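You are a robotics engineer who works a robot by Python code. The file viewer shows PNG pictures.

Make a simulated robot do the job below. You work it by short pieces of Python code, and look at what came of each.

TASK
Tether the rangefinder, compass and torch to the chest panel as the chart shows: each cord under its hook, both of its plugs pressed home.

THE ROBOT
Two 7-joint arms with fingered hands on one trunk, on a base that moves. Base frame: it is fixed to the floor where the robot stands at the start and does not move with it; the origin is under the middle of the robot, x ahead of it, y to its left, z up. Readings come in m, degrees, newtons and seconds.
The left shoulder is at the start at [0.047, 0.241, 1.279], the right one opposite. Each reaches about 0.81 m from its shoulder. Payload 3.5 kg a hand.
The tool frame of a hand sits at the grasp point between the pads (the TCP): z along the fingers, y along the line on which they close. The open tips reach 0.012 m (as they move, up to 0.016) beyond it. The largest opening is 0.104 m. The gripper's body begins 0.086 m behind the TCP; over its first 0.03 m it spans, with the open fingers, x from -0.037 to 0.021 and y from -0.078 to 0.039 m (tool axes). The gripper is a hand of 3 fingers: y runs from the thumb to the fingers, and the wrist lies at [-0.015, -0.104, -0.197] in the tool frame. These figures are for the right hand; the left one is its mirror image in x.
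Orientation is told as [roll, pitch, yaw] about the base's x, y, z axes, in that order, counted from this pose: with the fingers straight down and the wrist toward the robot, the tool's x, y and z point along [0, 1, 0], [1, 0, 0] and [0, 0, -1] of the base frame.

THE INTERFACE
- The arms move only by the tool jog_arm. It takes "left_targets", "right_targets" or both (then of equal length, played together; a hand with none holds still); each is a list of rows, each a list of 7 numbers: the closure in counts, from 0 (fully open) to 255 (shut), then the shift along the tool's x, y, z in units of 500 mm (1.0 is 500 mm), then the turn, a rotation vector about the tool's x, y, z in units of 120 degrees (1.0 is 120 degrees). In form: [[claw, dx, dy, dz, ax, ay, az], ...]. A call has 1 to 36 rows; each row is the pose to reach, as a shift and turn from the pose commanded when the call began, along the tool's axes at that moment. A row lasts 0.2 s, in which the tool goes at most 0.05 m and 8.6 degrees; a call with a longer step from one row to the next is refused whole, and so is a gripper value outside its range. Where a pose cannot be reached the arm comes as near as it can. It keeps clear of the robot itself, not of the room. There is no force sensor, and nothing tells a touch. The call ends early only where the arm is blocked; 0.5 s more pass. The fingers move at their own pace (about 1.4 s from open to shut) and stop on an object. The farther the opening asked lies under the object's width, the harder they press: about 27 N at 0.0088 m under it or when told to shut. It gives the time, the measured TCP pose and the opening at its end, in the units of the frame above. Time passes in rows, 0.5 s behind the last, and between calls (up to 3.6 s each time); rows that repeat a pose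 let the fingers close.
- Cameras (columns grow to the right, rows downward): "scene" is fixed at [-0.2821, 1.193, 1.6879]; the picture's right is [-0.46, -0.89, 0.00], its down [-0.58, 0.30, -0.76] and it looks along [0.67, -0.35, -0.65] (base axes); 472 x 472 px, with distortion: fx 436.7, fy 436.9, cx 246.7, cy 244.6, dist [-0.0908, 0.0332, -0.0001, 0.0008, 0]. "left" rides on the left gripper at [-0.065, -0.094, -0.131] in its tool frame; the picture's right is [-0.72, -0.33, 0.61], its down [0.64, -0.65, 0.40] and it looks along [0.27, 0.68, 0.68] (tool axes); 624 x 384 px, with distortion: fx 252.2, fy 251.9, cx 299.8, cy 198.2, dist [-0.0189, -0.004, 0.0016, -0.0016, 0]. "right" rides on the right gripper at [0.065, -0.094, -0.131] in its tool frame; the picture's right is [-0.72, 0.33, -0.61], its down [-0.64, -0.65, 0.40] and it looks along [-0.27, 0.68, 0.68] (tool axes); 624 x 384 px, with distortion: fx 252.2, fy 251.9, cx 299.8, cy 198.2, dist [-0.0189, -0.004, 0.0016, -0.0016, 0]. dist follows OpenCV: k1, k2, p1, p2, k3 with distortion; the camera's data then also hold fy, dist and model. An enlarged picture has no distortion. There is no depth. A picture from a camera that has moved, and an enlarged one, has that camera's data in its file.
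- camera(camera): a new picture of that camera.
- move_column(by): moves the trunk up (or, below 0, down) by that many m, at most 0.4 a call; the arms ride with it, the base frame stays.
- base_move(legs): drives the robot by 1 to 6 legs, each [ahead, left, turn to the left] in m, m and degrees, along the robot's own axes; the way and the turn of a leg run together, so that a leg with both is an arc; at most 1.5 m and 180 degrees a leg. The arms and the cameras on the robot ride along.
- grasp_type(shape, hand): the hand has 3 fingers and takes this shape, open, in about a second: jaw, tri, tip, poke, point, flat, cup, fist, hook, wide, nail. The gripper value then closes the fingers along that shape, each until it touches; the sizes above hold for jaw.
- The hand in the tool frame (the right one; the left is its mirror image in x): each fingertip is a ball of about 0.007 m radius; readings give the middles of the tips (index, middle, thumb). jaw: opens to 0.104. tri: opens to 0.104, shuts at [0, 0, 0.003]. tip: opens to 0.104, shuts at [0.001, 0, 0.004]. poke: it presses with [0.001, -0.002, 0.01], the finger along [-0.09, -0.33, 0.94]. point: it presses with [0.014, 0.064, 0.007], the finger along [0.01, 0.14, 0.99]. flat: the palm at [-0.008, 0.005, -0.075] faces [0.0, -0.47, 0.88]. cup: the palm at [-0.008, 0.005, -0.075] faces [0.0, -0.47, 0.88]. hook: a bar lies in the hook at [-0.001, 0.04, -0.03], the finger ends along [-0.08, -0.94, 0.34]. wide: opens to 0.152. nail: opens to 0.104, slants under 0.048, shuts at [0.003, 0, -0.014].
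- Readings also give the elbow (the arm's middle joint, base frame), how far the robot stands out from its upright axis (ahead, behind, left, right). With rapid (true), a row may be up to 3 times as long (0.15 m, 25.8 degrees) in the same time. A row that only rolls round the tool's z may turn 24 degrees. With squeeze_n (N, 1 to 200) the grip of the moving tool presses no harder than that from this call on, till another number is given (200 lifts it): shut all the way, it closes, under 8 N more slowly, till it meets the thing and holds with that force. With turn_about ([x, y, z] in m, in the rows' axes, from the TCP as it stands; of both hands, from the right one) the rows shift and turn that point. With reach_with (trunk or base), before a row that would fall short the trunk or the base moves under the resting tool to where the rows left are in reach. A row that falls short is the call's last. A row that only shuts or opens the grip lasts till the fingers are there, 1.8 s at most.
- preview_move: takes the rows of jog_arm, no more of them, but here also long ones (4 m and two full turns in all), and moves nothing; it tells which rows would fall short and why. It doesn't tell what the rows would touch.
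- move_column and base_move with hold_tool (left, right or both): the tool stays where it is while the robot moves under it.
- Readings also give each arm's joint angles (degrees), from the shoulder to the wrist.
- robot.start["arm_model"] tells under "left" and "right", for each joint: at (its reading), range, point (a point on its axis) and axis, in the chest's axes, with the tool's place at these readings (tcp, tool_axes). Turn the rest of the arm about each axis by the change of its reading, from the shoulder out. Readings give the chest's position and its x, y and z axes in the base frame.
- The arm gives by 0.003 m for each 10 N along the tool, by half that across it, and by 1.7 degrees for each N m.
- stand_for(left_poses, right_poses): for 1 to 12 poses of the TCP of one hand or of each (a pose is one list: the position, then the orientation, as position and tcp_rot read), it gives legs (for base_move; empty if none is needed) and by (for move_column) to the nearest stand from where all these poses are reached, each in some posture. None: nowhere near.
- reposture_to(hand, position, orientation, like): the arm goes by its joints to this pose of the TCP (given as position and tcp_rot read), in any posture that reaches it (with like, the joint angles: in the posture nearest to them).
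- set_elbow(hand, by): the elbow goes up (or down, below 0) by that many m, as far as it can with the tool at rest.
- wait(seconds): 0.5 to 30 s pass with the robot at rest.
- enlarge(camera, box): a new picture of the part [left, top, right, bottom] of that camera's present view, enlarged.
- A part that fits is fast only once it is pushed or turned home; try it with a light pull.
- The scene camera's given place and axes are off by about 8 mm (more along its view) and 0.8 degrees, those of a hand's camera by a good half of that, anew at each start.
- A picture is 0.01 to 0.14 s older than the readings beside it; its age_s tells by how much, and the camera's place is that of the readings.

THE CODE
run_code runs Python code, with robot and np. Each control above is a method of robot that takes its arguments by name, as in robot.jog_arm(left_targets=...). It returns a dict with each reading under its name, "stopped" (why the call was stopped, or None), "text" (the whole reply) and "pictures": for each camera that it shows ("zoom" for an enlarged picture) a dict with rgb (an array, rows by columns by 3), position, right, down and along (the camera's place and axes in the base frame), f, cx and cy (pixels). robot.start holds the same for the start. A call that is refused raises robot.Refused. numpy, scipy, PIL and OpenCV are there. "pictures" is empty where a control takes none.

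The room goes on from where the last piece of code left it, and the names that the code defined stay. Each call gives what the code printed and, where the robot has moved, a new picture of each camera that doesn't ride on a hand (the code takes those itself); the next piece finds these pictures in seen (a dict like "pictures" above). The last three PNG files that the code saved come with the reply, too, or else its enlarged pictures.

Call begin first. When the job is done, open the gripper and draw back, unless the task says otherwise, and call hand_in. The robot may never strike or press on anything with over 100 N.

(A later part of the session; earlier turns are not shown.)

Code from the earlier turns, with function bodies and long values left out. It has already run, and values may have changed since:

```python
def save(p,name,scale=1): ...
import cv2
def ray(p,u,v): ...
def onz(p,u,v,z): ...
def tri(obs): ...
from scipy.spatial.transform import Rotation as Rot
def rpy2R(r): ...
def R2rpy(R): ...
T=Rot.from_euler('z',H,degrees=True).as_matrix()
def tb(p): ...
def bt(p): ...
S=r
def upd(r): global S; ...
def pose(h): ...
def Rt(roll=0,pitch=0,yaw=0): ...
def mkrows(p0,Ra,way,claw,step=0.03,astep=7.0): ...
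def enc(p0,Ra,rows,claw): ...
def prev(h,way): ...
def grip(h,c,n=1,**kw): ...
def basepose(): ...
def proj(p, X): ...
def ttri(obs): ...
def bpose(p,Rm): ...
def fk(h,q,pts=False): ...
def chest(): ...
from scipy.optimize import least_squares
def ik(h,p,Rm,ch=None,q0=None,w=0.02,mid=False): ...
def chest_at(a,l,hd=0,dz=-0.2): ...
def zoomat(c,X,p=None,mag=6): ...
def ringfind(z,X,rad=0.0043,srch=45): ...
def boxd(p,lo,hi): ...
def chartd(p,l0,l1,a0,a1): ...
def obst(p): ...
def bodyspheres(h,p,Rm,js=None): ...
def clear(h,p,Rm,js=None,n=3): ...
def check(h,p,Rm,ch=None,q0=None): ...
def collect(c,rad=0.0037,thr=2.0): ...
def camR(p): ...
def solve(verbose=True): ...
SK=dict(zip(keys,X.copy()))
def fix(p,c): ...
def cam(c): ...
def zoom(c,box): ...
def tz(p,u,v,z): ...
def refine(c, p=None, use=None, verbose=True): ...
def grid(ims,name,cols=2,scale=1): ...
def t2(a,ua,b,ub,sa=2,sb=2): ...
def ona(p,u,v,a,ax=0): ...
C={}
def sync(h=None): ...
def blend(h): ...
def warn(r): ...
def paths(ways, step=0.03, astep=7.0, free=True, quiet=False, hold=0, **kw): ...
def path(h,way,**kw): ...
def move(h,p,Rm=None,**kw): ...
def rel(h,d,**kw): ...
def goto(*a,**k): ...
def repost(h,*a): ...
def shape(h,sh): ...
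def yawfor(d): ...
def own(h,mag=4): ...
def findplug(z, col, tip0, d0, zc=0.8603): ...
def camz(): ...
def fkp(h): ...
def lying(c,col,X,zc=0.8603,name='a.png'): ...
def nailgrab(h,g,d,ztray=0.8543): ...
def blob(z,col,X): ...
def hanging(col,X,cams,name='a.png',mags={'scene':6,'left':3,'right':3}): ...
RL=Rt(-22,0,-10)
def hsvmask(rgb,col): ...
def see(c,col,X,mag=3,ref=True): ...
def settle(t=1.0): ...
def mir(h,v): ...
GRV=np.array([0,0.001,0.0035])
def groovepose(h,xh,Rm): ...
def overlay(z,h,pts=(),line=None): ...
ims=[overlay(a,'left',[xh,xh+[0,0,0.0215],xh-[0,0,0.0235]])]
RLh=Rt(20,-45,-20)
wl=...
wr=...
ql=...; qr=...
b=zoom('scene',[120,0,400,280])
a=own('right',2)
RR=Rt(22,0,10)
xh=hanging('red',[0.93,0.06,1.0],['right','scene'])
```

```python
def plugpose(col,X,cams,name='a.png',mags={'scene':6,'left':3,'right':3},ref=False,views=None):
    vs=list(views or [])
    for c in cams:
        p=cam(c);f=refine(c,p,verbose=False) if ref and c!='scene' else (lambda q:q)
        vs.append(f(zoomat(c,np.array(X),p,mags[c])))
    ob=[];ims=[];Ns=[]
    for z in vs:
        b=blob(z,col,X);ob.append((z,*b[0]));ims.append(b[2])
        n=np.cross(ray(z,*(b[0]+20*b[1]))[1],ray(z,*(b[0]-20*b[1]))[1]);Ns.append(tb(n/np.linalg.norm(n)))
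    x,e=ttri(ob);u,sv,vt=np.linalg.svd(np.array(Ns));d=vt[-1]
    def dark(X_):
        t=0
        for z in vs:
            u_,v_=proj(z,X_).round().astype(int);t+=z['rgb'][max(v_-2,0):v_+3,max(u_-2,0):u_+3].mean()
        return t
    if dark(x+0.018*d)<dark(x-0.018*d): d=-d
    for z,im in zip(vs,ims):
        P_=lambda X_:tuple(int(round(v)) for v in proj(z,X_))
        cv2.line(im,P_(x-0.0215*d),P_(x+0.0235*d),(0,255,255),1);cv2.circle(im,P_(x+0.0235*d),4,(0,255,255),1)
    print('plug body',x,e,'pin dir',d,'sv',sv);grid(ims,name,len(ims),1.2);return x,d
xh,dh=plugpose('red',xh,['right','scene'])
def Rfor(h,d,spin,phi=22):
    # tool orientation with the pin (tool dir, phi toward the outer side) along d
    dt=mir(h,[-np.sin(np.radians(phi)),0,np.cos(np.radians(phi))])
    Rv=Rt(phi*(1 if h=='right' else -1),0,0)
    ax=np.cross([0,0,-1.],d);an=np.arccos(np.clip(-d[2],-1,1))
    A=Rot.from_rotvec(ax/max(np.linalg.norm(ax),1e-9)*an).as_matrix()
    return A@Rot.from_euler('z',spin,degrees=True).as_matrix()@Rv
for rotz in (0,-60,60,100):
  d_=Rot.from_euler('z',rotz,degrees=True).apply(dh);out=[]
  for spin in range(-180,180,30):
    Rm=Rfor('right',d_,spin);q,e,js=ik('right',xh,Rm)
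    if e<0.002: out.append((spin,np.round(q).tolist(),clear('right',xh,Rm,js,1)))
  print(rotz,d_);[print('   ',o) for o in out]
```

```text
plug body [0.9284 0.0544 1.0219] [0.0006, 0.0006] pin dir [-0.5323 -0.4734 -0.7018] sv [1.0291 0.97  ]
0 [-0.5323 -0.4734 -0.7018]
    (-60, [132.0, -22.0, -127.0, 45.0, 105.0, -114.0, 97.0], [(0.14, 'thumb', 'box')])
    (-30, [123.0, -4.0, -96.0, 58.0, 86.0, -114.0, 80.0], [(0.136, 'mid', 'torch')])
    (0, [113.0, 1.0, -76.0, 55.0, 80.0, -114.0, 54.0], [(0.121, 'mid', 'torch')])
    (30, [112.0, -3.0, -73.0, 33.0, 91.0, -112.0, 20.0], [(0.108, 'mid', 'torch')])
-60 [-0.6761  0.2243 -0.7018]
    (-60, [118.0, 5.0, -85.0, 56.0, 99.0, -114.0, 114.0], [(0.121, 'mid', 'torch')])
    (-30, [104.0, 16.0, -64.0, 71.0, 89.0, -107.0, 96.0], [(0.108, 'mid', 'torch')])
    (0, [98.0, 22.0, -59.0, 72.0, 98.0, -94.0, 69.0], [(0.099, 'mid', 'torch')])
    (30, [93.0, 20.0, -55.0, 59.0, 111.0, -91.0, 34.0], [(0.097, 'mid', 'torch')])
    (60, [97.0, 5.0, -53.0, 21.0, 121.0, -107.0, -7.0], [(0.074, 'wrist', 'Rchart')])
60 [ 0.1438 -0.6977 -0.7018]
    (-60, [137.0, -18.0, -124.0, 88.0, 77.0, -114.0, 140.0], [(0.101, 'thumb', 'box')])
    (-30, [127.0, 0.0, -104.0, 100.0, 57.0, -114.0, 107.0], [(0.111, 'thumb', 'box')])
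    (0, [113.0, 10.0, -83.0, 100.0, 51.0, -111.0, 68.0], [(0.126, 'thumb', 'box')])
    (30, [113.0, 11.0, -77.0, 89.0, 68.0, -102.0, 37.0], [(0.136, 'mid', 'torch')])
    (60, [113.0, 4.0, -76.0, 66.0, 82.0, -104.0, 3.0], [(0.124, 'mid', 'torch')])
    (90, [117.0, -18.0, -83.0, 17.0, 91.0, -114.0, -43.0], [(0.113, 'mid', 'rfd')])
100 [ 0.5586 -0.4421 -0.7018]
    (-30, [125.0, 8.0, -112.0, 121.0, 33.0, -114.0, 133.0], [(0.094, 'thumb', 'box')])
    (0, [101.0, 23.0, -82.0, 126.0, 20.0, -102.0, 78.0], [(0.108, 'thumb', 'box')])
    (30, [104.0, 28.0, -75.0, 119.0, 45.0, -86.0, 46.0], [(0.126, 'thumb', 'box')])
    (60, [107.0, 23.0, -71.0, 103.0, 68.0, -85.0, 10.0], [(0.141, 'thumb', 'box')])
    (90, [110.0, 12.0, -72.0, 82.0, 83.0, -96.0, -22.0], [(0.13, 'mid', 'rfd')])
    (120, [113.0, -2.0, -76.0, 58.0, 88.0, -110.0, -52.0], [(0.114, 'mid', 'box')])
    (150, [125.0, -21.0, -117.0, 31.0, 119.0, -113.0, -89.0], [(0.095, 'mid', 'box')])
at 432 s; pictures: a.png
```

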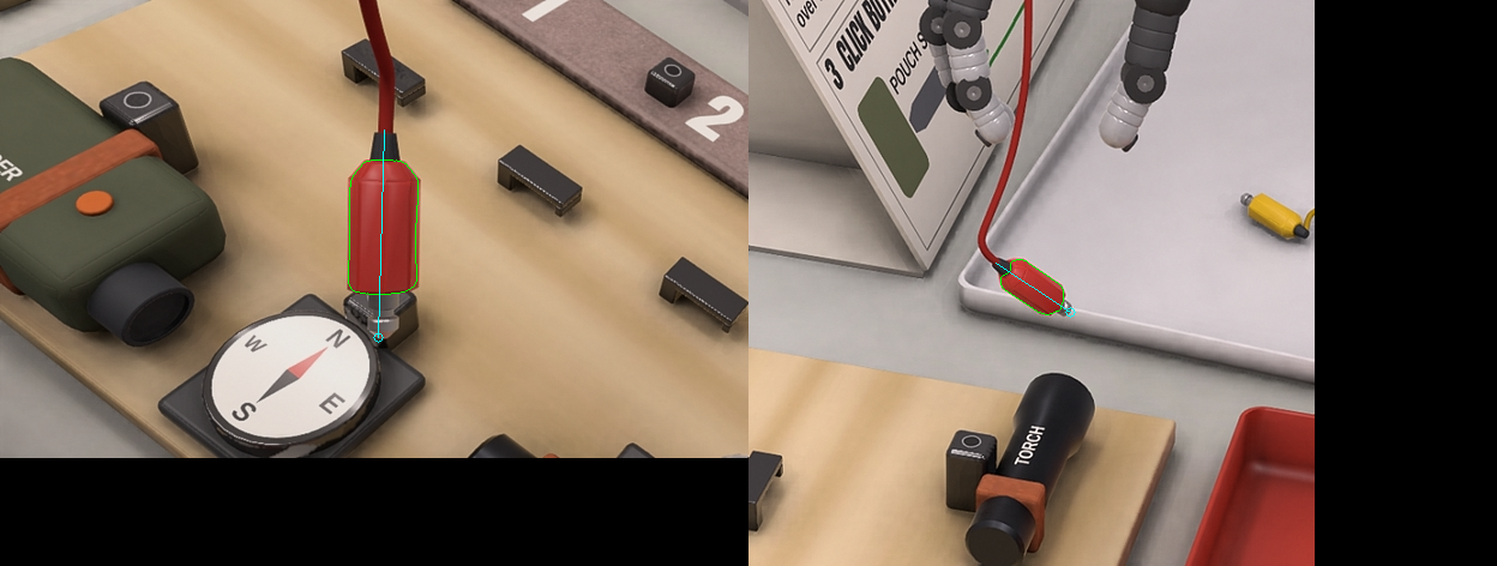

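```python
q=None
for rz in (-20,-40,-60,-75,-90):
    q=check('left',[0.93,0.13,1.39],Rot.from_euler('z',rz,degrees=True).as_matrix()@RLh,q0=q)
for rotz in (-55,-70):
  d_=Rot.from_euler('z',rotz,degrees=True).apply(dh);print(rotz,d_)
  for phi in (0,12):
    for spin in range(0,75,15):
        Rm=Rfor('right',d_,spin,phi);q,e,js=ik('right',[0.92,0.15,1.02],Rm);print('  ',phi,spin,round(e,3),np.round(q),'up in tool',np.round(Rm[2],2))
```

```text
left [0.93 0.13 1.39] err 0.0 [138.  24. -62.  90.  60. -74.  36.] [(0.231, 'upper', 'box'), (0.264, 'upper', 'table'), (0.267, 'upper', 'box')]
left [0.93 0.13 1.39] err 0.0 [130.  28. -54.  85.  78. -61.  14.] [(0.222, 'upper', 'box'), (0.25, 'upper', 'table'), (0.253, 'upper', 'box')]
left [0.93 0.13 1.39] err 0.0 [124.  25. -46.  72. 102. -62. -16.] [(0.211, 'upper', 'box'), (0.235, 'upper', 'box'), (0.241, 'upper', 'table')]
left [0.93 0.13 1.39] err 0.0 [124.  18. -39.  54. 115. -72. -37.] [(0.205, 'upper', 'box'), (0.225, 'upper', 'box'), (0.241, 'upper', 'table')]
left [0.93 0.13 1.39] err 0.0036 [137.   3. -36.   8. 123. -95. -64.] [(0.221, 'upper', 'box'), (0.249, 'wrist', 'wall'), (0.251, 'upper', 'box')]
-55 [-0.6931  0.1646 -0.7018]
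   0 0 0.0 [ 112.  -11.  -69.   32.   90. -106.   48.] up in tool [ 0.16 -0.69 -0.7 ]
   0 15 0.0 [ 108.   -5.  -66.   40.   94. -101.   39.] up in tool [ 0.34 -0.63 -0.7 ]
   0 30 0.0 [105.  -2. -63.  42.  98. -97.  27.] up in tool [ 0.49 -0.52 -0.7 ]
   0 45 0.0 [103.  -2. -61.  39. 103. -95.  12.] up in tool [ 0.61 -0.37 -0.7 ]
   0 60 0.0 [103.  -5. -58.  30. 109. -96.  -6.] up in tool [ 0.68 -0.2  -0.7 ]
   12 0 0.0 [ 106.    0.  -65.   51.   93. -100.   63.] up in tool [ 0.31 -0.69 -0.65]
   12 15 0.0 [103.   2. -62.  51.  97. -95.  50.] up in tool [ 0.48 -0.63 -0.62]
   12 30 0.0 [100.   2. -60.  47. 103. -93.  34.] up in tool [ 0.62 -0.52 -0.58]
   12 45 0.0 [100.  -0. -58.  38. 109. -94.  15.] up in tool [ 0.74 -0.37 -0.56]
   12 60 0.002 [ 104.  -10.  -55.   11.  113. -101.  -11.] up in tool [ 0.81 -0.2  -0.54]
-70 [-0.6269  0.3383 -0.7018]
   0 0 0.0 [105.   2. -64.  56.  91. -97.  61.] up in tool [ 0.34 -0.63 -0.7 ]
   0 15 0.0 [102.   6. -62.  61.  94. -91.  49.] up in tool [ 0.49 -0.52 -0.7 ]
   0 30 0.0 [ 98.   8. -60.  61.  98. -86.  35.] up in tool [ 0.61 -0.37 -0.7 ]
   0 45 0.0 [ 96.   8. -57.  59. 104. -84.  18.] up in tool [ 0.68 -0.2  -0.7 ]
   0 60 0.0 [ 94.   6. -55.  53. 110. -85.   0.] up in tool [ 0.71 -0.02 -0.7 ]
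   12 0 0.0 [ 99.   9. -61.  68.  92. -90.  71.] up in tool [ 0.48 -0.63 -0.62]
   12 15 0.0 [ 96.  11. -59.  67.  97. -85.  56.] up in tool [ 0.62 -0.52 -0.58]
   12 30 0.0 [ 93.  11. -57.  64. 103. -82.  38.] up in tool [ 0.74 -0.37 -0.56]
   12 45 0.0 [ 91.   9. -54.  56. 110. -83.  19.] up in tool [ 0.81 -0.2  -0.54]
   12 60 0.0 [ 92.   4. -52.  44. 116. -88.  -1.] up in tool [ 0.84 -0.02 -0.54]
at 432 s; pictures: none, as the robot has not moved
```

```python
RLh2=Rot.from_euler('z',-65,degrees=True).as_matrix()@RLh
move('left',[0.93,0.13,1.39],RLh2,step=0.01,astep=4);settle(3)
save(cam('right'),'b.png',1.5)
xh,dh=plugpose('red',[0.89,0.13,1.012],['right','scene'])
```

```text
left at [0.9302 0.1297 1.3913] err [ 0.2 -0.3  1.3] deg 0.25 gap 0.0048 q [122.8, 21.1, -39.7, 66.2, 103.7, -66.8, -23.2]
plug body [0.8951 0.1305 1.0138] [0.001, 0.001] pin dir [-0.6335  0.3287 -0.7004] sv [1.07   0.9247]
at 439 s; pictures: scene, b.png, a.png
```

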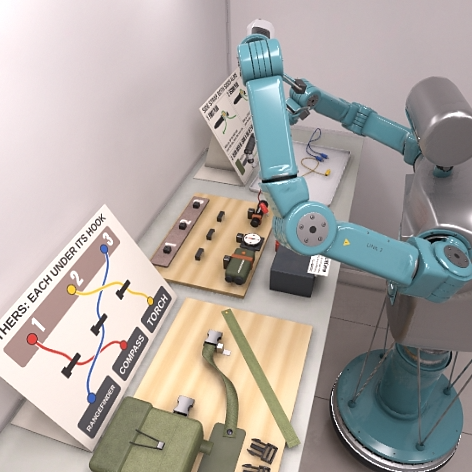

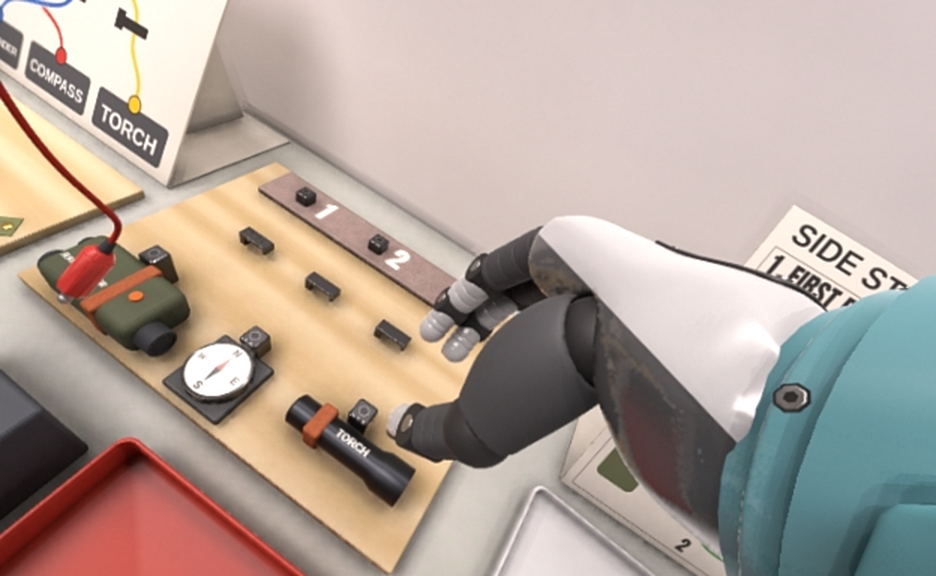

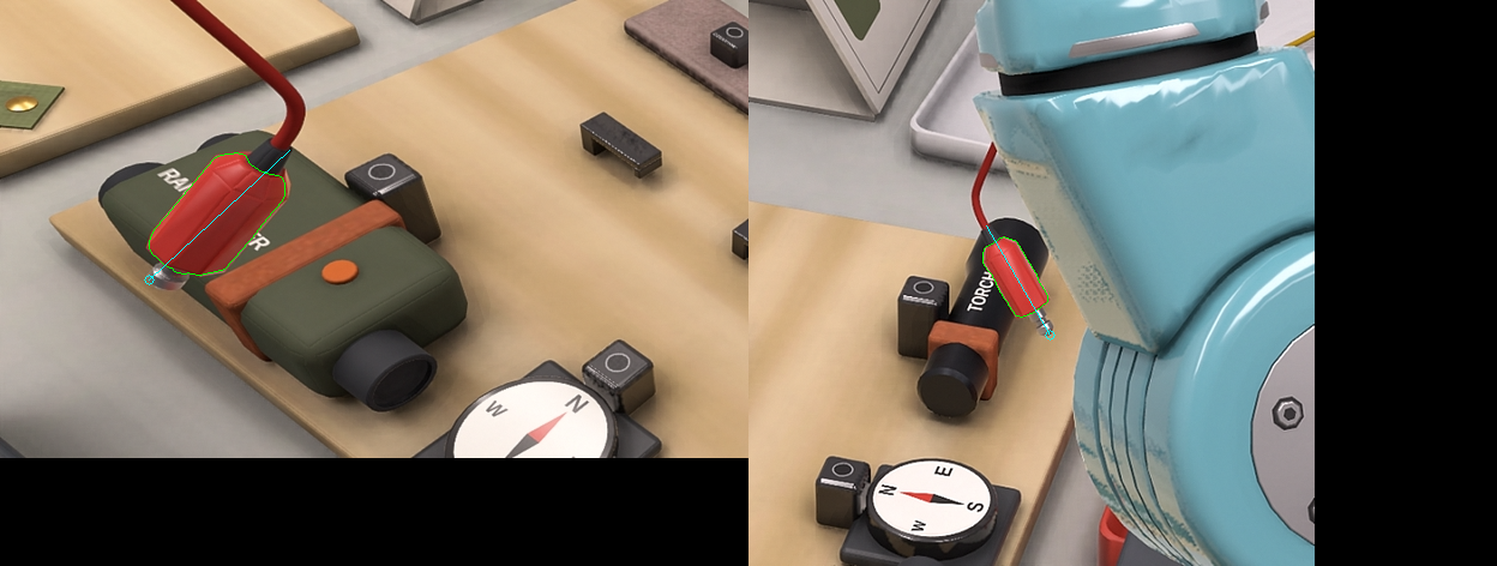

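```python
Rm=Rfor('right',dh,45,15)
def groovepose(h,xh,Rm,d=np.array([0,0,-1.]),up=0.003): return xh-up*d-Rm@mir(h,GRV)
tp=groovepose('right',xh,Rm,dh);pre=tp+Rm@np.array([-0.04,0,-0.02])
q=check('right',pre,Rm);check('right',tp,Rm,q0=q)
move('right',pre,Rm,step=0.015,astep=5);settle(1)
save(cam('right'),'b.png',1.5)
xh,dh=plugpose('red',xh,['right','scene'],mags={'scene':6,'right':4})
```

```text
right [0.925 0.099 0.994] err 0.0 [ 88.  15. -54.  58. 113. -85.  16.] [(0.086, 'mid', 'rfd'), (0.086, 'mid', 'torch'), (0.09, 'mid', 'comp')]
right [0.899 0.127 1.018] err 0.0 [ 88.  16. -54.  67. 113. -81.  24.] [(0.097, 'mid', 'rfd'), (0.11, 'fore', 'redtray'), (0.113, 'mid', 'comp')]
right at [0.9231 0.0991 0.9947] err [-1.4  0.1  0.4] deg 0.19 gap 0.0352 q [86.4, 14.2, -50.2, 58.3, 110.2, -86.4, 16.5]
plug body [0.8943 0.133  1.014 ] [0.0011, 0.0011] pin dir [-0.6119  0.2362 -0.7548] sv [1.2721 0.6179]
at 443 s; pictures: scene, b.png, a.png
```

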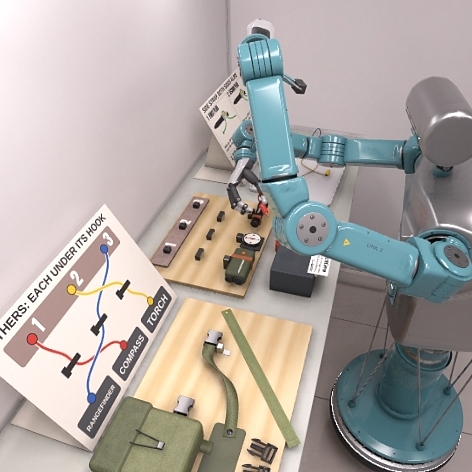

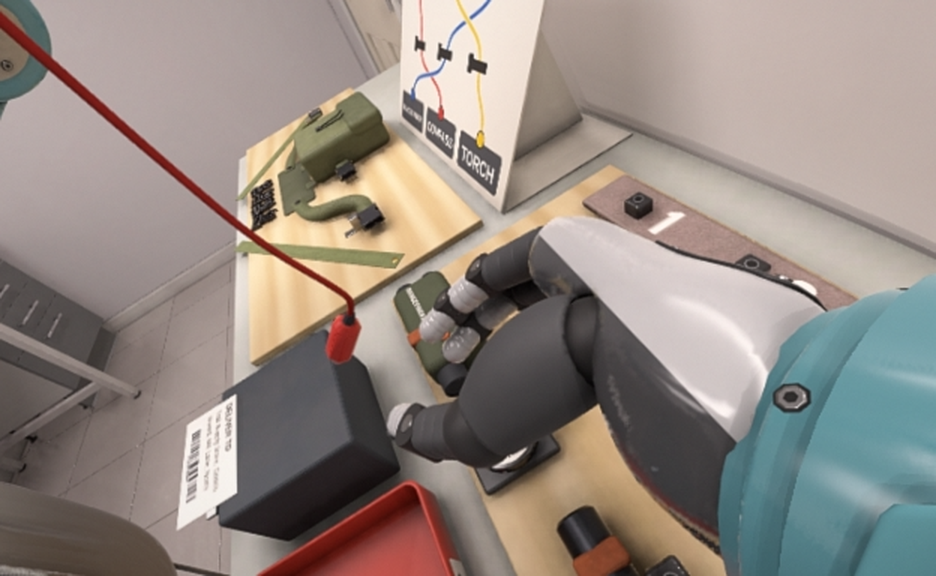

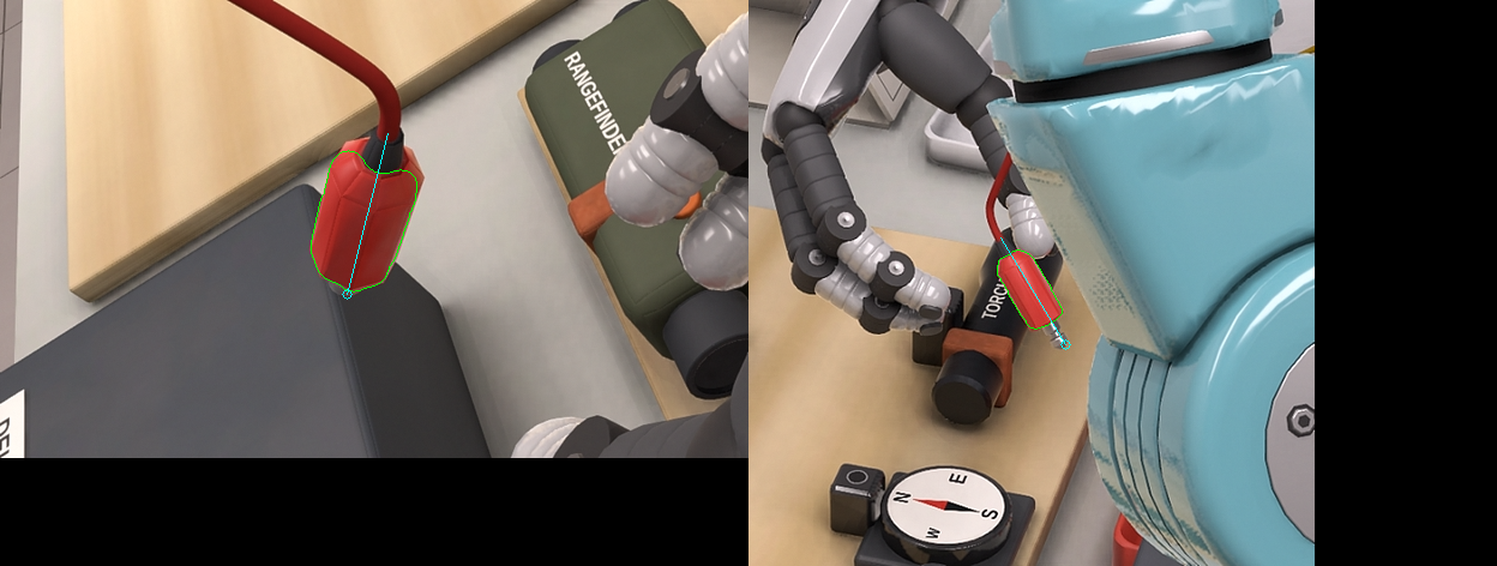

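```python
xh=np.array([0.8947,0.1315,1.014]);dh=np.array([-0.625,0.28,-0.73]);dh/=np.linalg.norm(dh)
Rm=Rfor('right',dh,45,15);tp=groovepose('right',xh,Rm,dh)
move('right',tp,Rm,step=0.008);settle(1)
a=own('right');p,R_=pose('right');gp=p+R_@GRV
grid([overlay(a,'right',[gp,gp-0.0185*dh,gp+0.0265*dh]),overlay(zoomat('scene',xh),'right',[gp,gp-0.0185*dh,gp+0.0265*dh])],'a.png',2,1.5)
```

```text
right at [0.896  0.1293 1.0187] err [-2.5  0.8  0.4] deg 0.21 gap 0.0352 q [89.3, 13.9, -53.2, 66.4, 109.5, -84.0, 25.3]
at 445 s; pictures: scene, a.png
```

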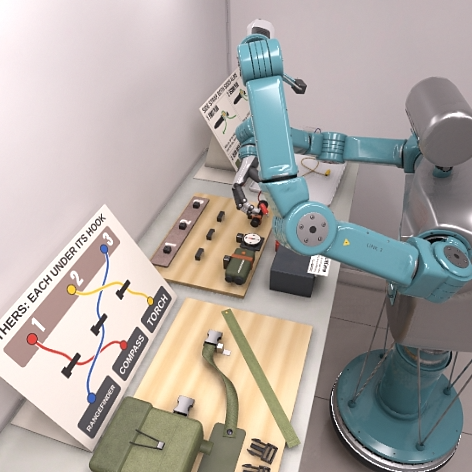

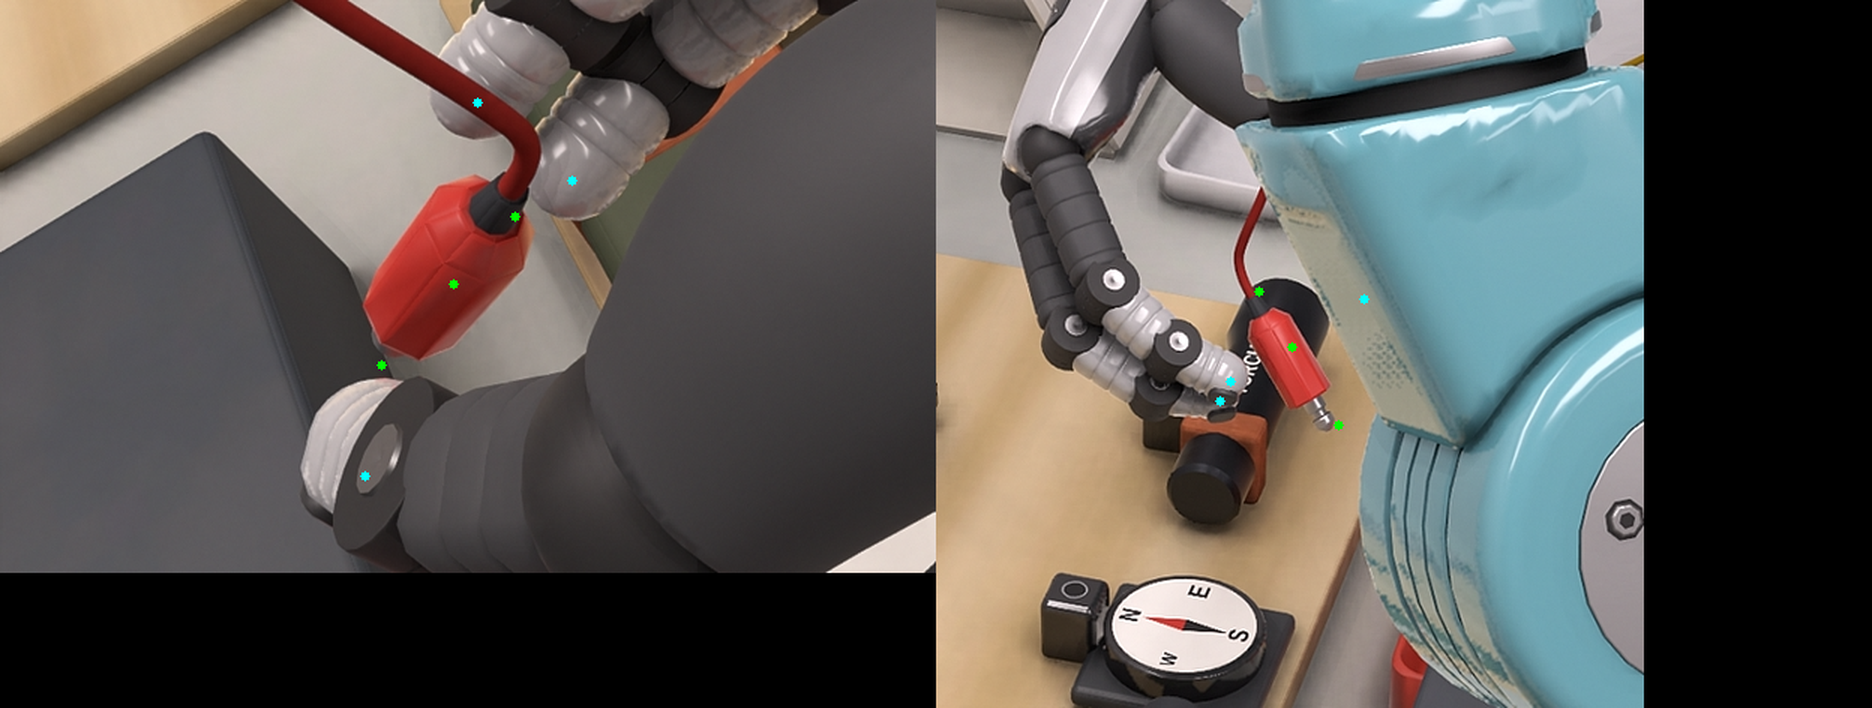

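```python
rel('right',Rm@np.array([0.0012,0.001,0]),quiet=True)
grip('right',255,squeeze_n=8);settle(1);a=own('right')
paths({'left':[(np.array([0.94,0.17,1.30]),Rt(-5,-35,-40)),(np.array([0.97,0.22,1.13]),Rt(-22,0,-10))],'right':[(np.array([0.93,0.06,1.05]),Rt(35,5,30)),(np.array([0.97,0.02,1.12]),Rt(15,0,15))]},step=0.012,astep=4);settle(1)
grid([a,own('right')],'a.png',2);save(cam('right'),'b.png',1.5);save(cam('left'),'c.png',1.5)
```

```text
right gap 0.0068 [[0.0096, 0.0106, 0.0043], [-0.0081, 0.0073, 0.0042], [0.0, -0.011, 0.0034]]
left at [0.9695 0.219  1.1301] err [-0.5 -1.   0.1] deg 0.32 gap 0.0047 q [114.0, 38.4, -64.7, 90.1, 85.7, -82.0, 51.9]
right at [0.9709 0.0185 1.1211] err [ 0.9 -1.5  1.1] deg 0.24 gap 0.0063 q [111.7, 27.1, -61.2, 84.4, 79.6, -86.6, 45.5]
at 455 s; pictures: scene, a.png, b.png, c.png
```

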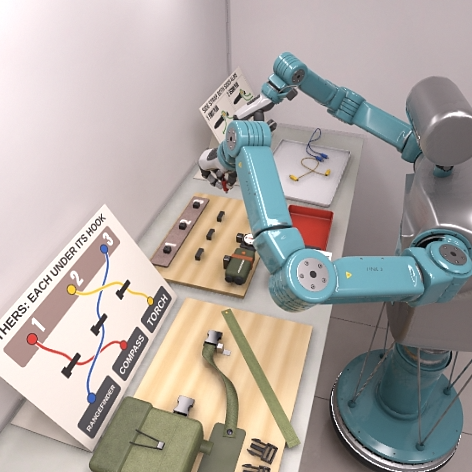

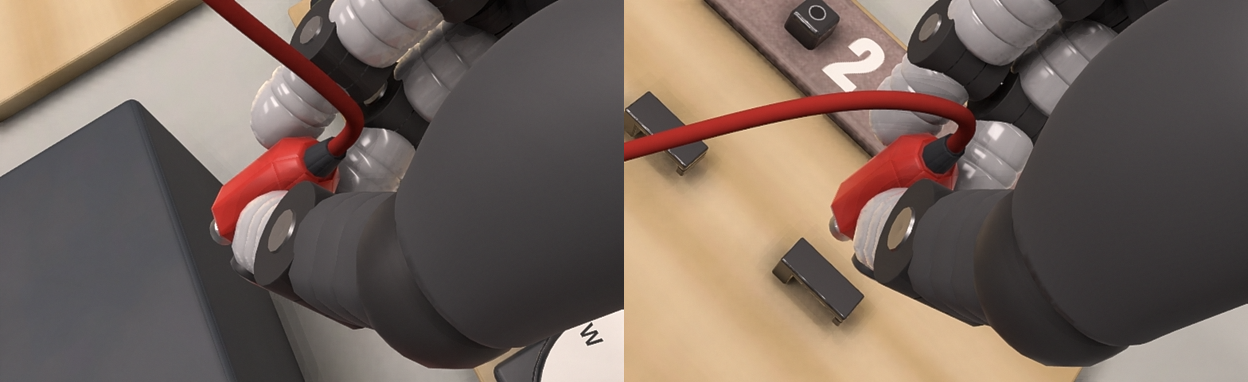

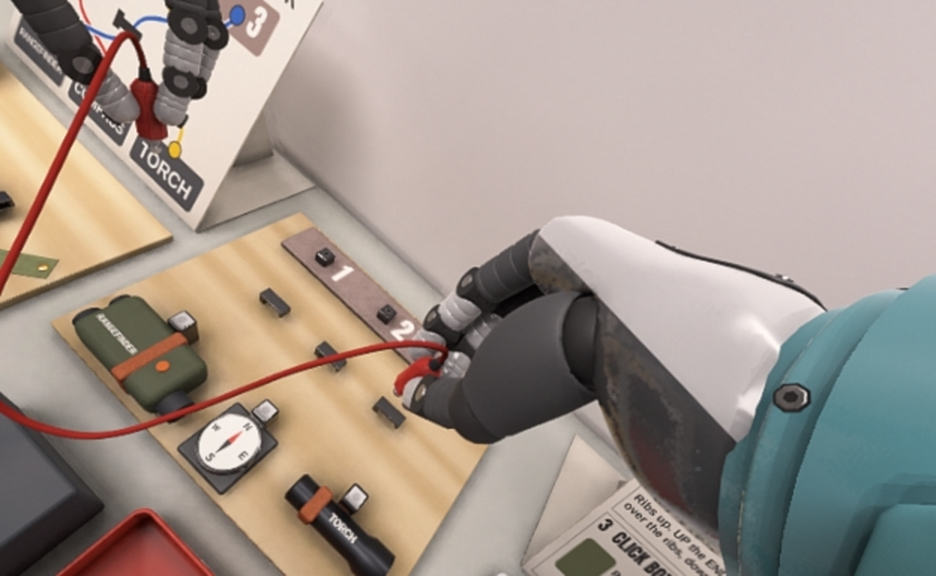

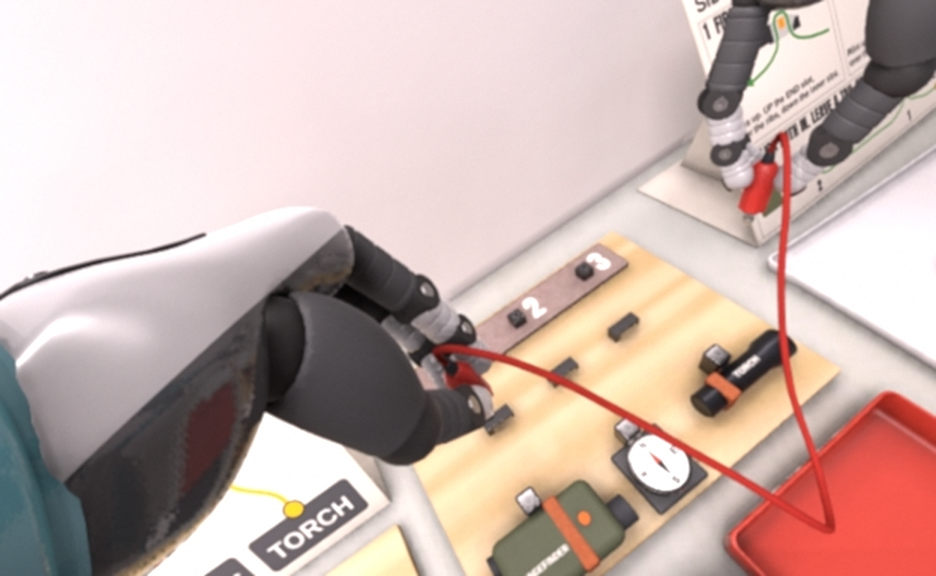

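```python
def inhand_views(h,mag=6):
    o='left' if h=='right' else 'right'
    vs=[]
    for c in (o,h):
        p=cam(c);f=refine(c,p,verbose=False)
        X=pose(h)[0]+pose(h)[1]@[0,0,0.006]
        vs.append(f(zoomat(c,X,p,mag)))
        if c==h:
            x=f.x;pt,Rm=pose(h);cp=tb(p['position']);dR=T.T@Rot.from_rotvec(x[3:]).as_matrix()@T
            tp=(cp+tb(x[:3])+dR@(pt-cp),dR@Rm)
    return vs,tp
VL,TL=inhand_views('left');VR,TR=inhand_views('right')
grid(VL+VR,'a.png',2,1.25)
```

```text
at 455 s; pictures: a.png
```

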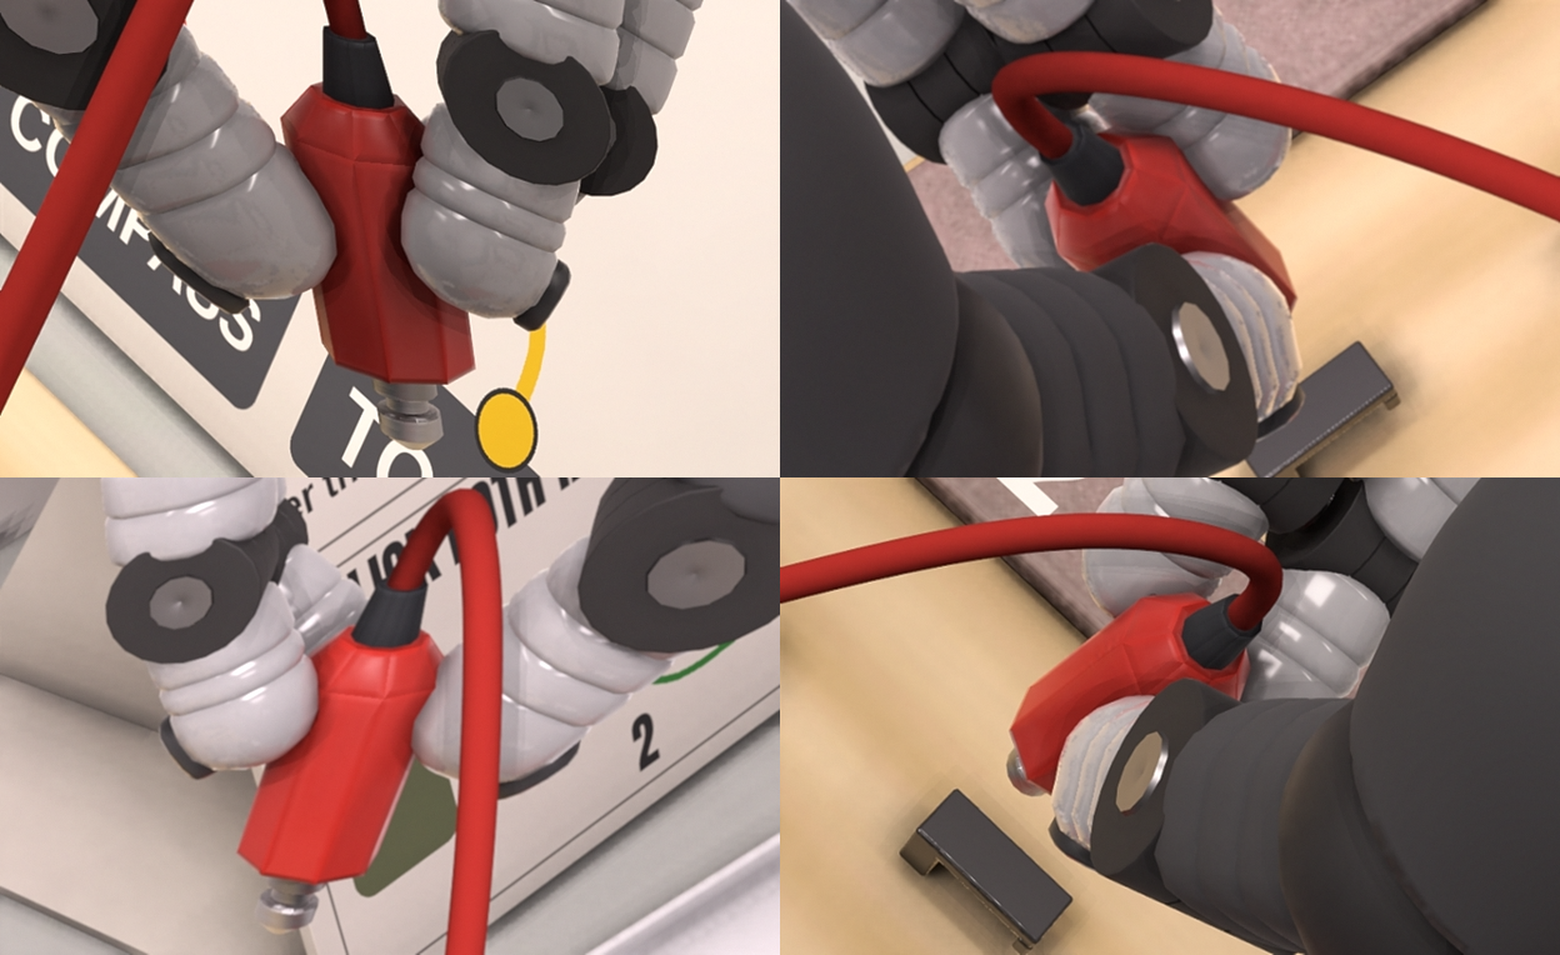

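```python
PROF=[(0,0.0005),(0.0015,0.00245),(0.0042,0.00245),(0.0066,0.00245),(0.0099,0.00245),(0.0099,0.0064),(0.0349,0.0064),(0.0393,0.0038),(0.0393,0.0029),(0.0452,0.0021)]
def wire(z,tip,d,im=None,col=(0,255,0)):
    im=z['rgb'].copy() if im is None else im
    e1=np.cross(d,[0.3,0.5,0.2]);e1/=np.linalg.norm(e1);e2=np.cross(d,e1)
    for s_,r_ in PROF:
        for t in np.linspace(0,2*np.pi,16,endpoint=False):
            u,v=proj(z,tip-s_*d+r_*(np.cos(t)*e1+np.sin(t)*e2));cv2.circle(im,(int(round(u)),int(round(v))),1,col,-1)
    return im
def fitplug(picks,tip0,d0):
    def un(x):
        e1=np.cross(d0,[1,0.1,0]);e1/=np.linalg.norm(e1);d=d0+x[3]*e1+x[4]*np.cross(d0,e1);return tip0+x[:3],d/np.linalg.norm(d)
    def res(x):
        t,d=un(x);return np.concatenate([(proj(z,t-s_*d)-np.array(uv))*w for z,s_,uv,w in picks])
    r=least_squares(res,np.zeros(5),x_scale=[.001]*3+[.03]*2);print('res px',np.round(r.fun,1));return un(r.x)
def G(u,v,t,sc=1.25): return ((u-(t%2)*624*sc)/sc,(v-(t//2)*382*sc)/sc)
print(VL[0]['rgb'].shape)
BT,BB,HD=0.0452,0.0393,0.0029
PL={}
def setplug(h,tp,tip,d):
    PL[h]=(tp[1].T@(tip-tp[0]),tp[1].T@d);print(h,'tip in tool',PL[h][0],'dir in tool',PL[h][1],'world dir',d)
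tl,dl=fitplug([(VL[0],BT,G(349,34,0),1),(VL[0],BB,G(358,94,0),1),(VL[0],HD,G(410,421,0),1),(VL[1],BT,G(1062,143,1),1),(VL[1],BB,G(1090,175,1),1)],TL[0]-[0,0,0.03],np.array([0,0,-1.]))
tr,dr=fitplug([(VR[0],BT,G(404,587,2),1),(VR[0],BB,G(387,636,2),1),(VR[0],HD,G(286,906,2),1),(VR[1],BT,G(1243,612,3),1),(VR[1],BB,G(1215,640,3),1),(VR[1],HD,G(1032,771,3),0.5)],TR[0]-[0,0,0.03],np.array([0,0,-1.]))
setplug('left',TL,tl,dl);setplug('right',TR,tr,dr)
grid([wire(z,tl,dl) for z in VL]+[wire(z,tr,dr) for z in VR],'a.png',2,1.25)
```

```text
(382, 624, 3)
res px [-0.2 -0.3  0.3  0.5  0.  -0.4 -1.  -0.1  1.2  0.3]
res px [-0.5 -3.3 -1.6 -1.5  0.2  2.6  0.1  2.1 -3.3 -0.3  3.5  0.2]
left tip in tool [ 0.0063 -0.0031  0.0286] dir in tool [ 0.243  -0.0658  0.9678] world dir [-0.0849 -0.1163 -0.9896]
right tip in tool [-0.001   0.0013  0.0347] dir in tool [-0.1377 -0.0286  0.9901] world dir [-0.0623  0.1128 -0.9917]
at 455 s; pictures: a.png
```

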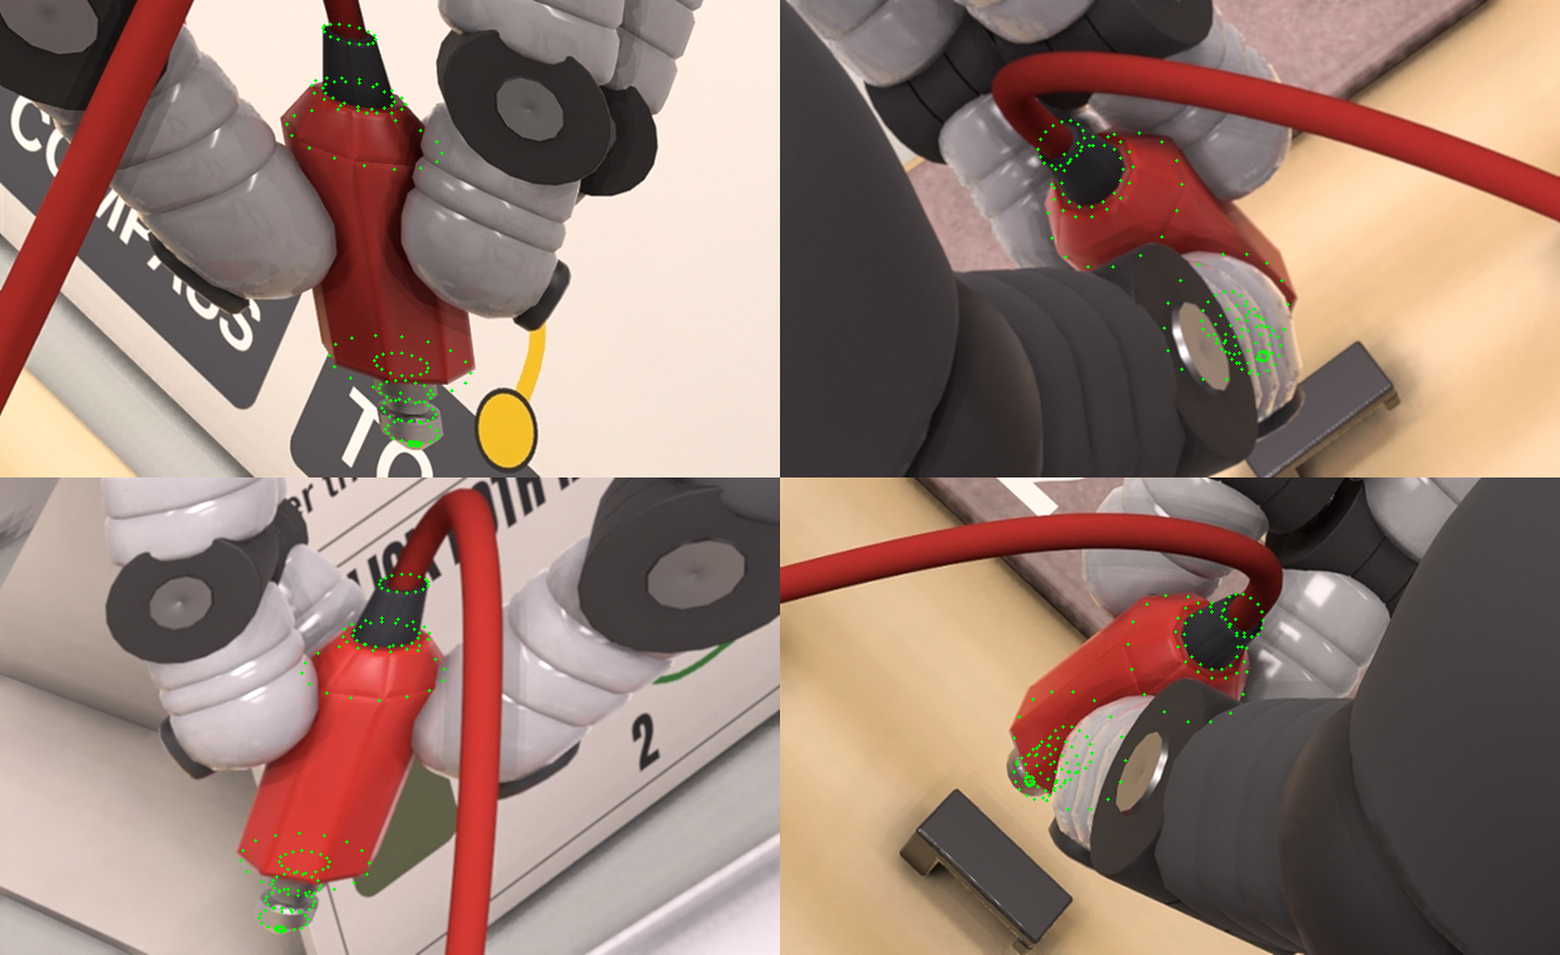

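```python
def Rins(h,yaw,tilt=None):
    # orientation with the held plug pointing straight down
    R_=Rt(0,0,yaw);d=R_@PL[h][1];ax=np.cross(d,[0,0,-1.]);an=np.arccos(-d[2])
    R_=Rot.from_rotvec(ax/np.linalg.norm(ax)*an).as_matrix()@R_
    if tilt is not None: R_=Rot.from_rotvec(np.radians(tilt)).as_matrix()@R_
    return R_
def tcp_for(h,tip,Rm): return np.array(tip,float)-Rm@PL[h][0]
def tipnow(h): return C[h][0]+C[h][1]@PL[h][0]
def handgap(pl,Rl,pr,Rr,jl=None,jr=None):
    A=bodyspheres('left',pl,Rl,jl);B=bodyspheres('right',pr,Rr,jr)
    return min((round(float(np.linalg.norm(a[1]-b[1])-a[2]-b[2]),3),a[0],b[0]) for a in A for b in B)
def check2(tl,Rl,tr,Rr,ch=None):
    pl,pr=tcp_for('left',tl,Rl),tcp_for('right',tr,Rr)
    ql,el,jl=ik('left',pl,Rl,ch);qr,er,jr=ik('right',pr,Rr,ch)
    print('L',round(el,3),np.round(ql),clear('left',pl,Rl,jl,2),'\nR',round(er,3),np.round(qr),clear('right',pr,Rr,jr,2),'gap',handgap(pl,Rl,pr,Rr,jl,jr),'dist',round(np.linalg.norm(np.array(tl)-tr),3))
def tips(way,**kw):
    return paths({'left':[(tcp_for('left',w[0],w[1]),w[1]) for w in way],'right':[(tcp_for('right',w[2],w[3]),w[3]) for w in way]},**kw)
goto(0.40,0.14,0)
Rl,Rr=Rins('left',-25),Rins('right',10)
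check2([1.13,0.20,1.0],Rl,[0.98,0.11,1.0],Rr)
check2([1.13,0.27,0.93],Rl,[0.98,0.18,0.93],Rr)
check2(SK['s1']-[0,0,0.01],Rl,SK['co']-[0,0,0.01],Rr)
```

```text
base [ 0.4008  0.1375 -1.1   ]
L 0.0 [107.  12. -68.  41.  85. -66.   8.] [(0.059, 'knuck', 'wall'), (0.073, 'mid', 'wall')] 
R 0.0 [107.  22. -71.  96.  65. -85.  63.] [(0.159, 'mid', 'rfd'), (0.159, 'mid', 'torch')] gap (0.084, 'camera', 'knuck') dist 0.175
L 0.0 [ 99.  24. -68.  50.  86. -62.   3.] [(0.02, 'palm', 'Lchart'), (0.034, 'palm2', 'Lchart')] 
R 0.0 [102.  12. -78.  92.  56. -81.  70.] [(0.082, 'mid', 'rfd'), (0.088, 'thumb', 'rfd')] gap (0.084, 'camera', 'knuck') dist 0.175
L 0.0 [ 96.  14. -69.  41.  84. -56.   1.] [(0.03, 'flange', 'Lchart'), (0.034, 'palm2', 'Lchart')] 
R 0.0 [ 95.  25. -78. 105.  52. -78.  70.] [(0.05, 'mid', 'comp'), (0.05, 'mid', 'torch')] gap (0.107, 'camera', 'knuck') dist 0.208
at 456 s; pictures: scene
```

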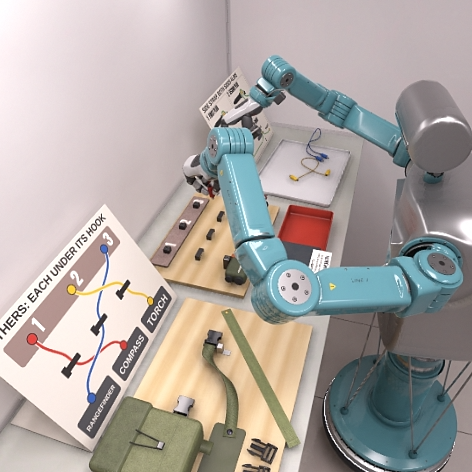

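```python
Rl,Rr=Rins('left',-10),Rins('right',15)
check2([1.125,0.20,1.0],Rl,[0.98,0.11,1.0],Rr)
check2([1.12,0.26,0.93],Rl,[0.98,0.18,0.93],Rr)
check2(SK['s1']-[0,0,0.01],Rl,SK['co']-[0,0,0.01],Rr)
tips([([1.08,0.22,1.07],Rl,[0.98,0.06,1.07],Rr),([1.125,0.20,1.0],Rl,[0.98,0.11,1.0],Rr)],step=0.012,astep=4);settle(1)
def views3():
    V={c:cam(c) for c in ('left','right')};V['scene']=zoom('scene',[140,150,290,300])
    grid([V['left'],V['right']],'a.png',1,1.7);save(V['scene'],'b.png',1.8);return V
V=views3()
```

```text
L 0.0 [107.  17. -73.  56.  73. -66.  36.] [(0.068, 'knuck', 'wall'), (0.081, 'mid', 'wall')] 
R 0.0 [106.  23. -70.  95.  67. -83.  57.] [(0.158, 'mid', 'rfd'), (0.16, 'mid', 'torch')] gap (0.057, 'camera', 'knuck') dist 0.171
L 0.0 [ 99.  28. -73.  67.  71. -60.  35.] [(0.039, 'palm', 'Lchart'), (0.043, 'knuck', 'Lchart')] 
R 0.0 [101.  13. -77.  91.  58. -78.  64.] [(0.082, 'mid', 'rfd'), (0.088, 'thumb', 'rfd')] gap (0.048, 'camera', 'knuck') dist 0.161
L 0.0 [ 96.  19. -75.  54.  69. -54.  32.] [(0.049, 'knuck', 'wall'), (0.05, 'palm2', 'Lchart')] 
R 0.0 [ 94.  26. -77. 104.  54. -75.  64.] [(0.051, 'mid', 'comp'), (0.052, 'mid', 'torch')] gap (0.08, 'camera', 'knuck') dist 0.208
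left at [1.128  0.2    1.0291] err [ 1.7 -0.7 -0.3] deg 0.39 gap 0.0049 q [107.7, 17.2, -73.3, 57.3, 72.9, -65.8, 36.6]
right at [0.9799 0.1088 1.0333] err [ 1.2  3.1 -1.2] deg 0.18 gap 0.0037 q [105.5, 22.6, -68.7, 95.9, 66.2, -84.2, 57.1]
at 462 s; pictures: scene, a.png, b.png
```

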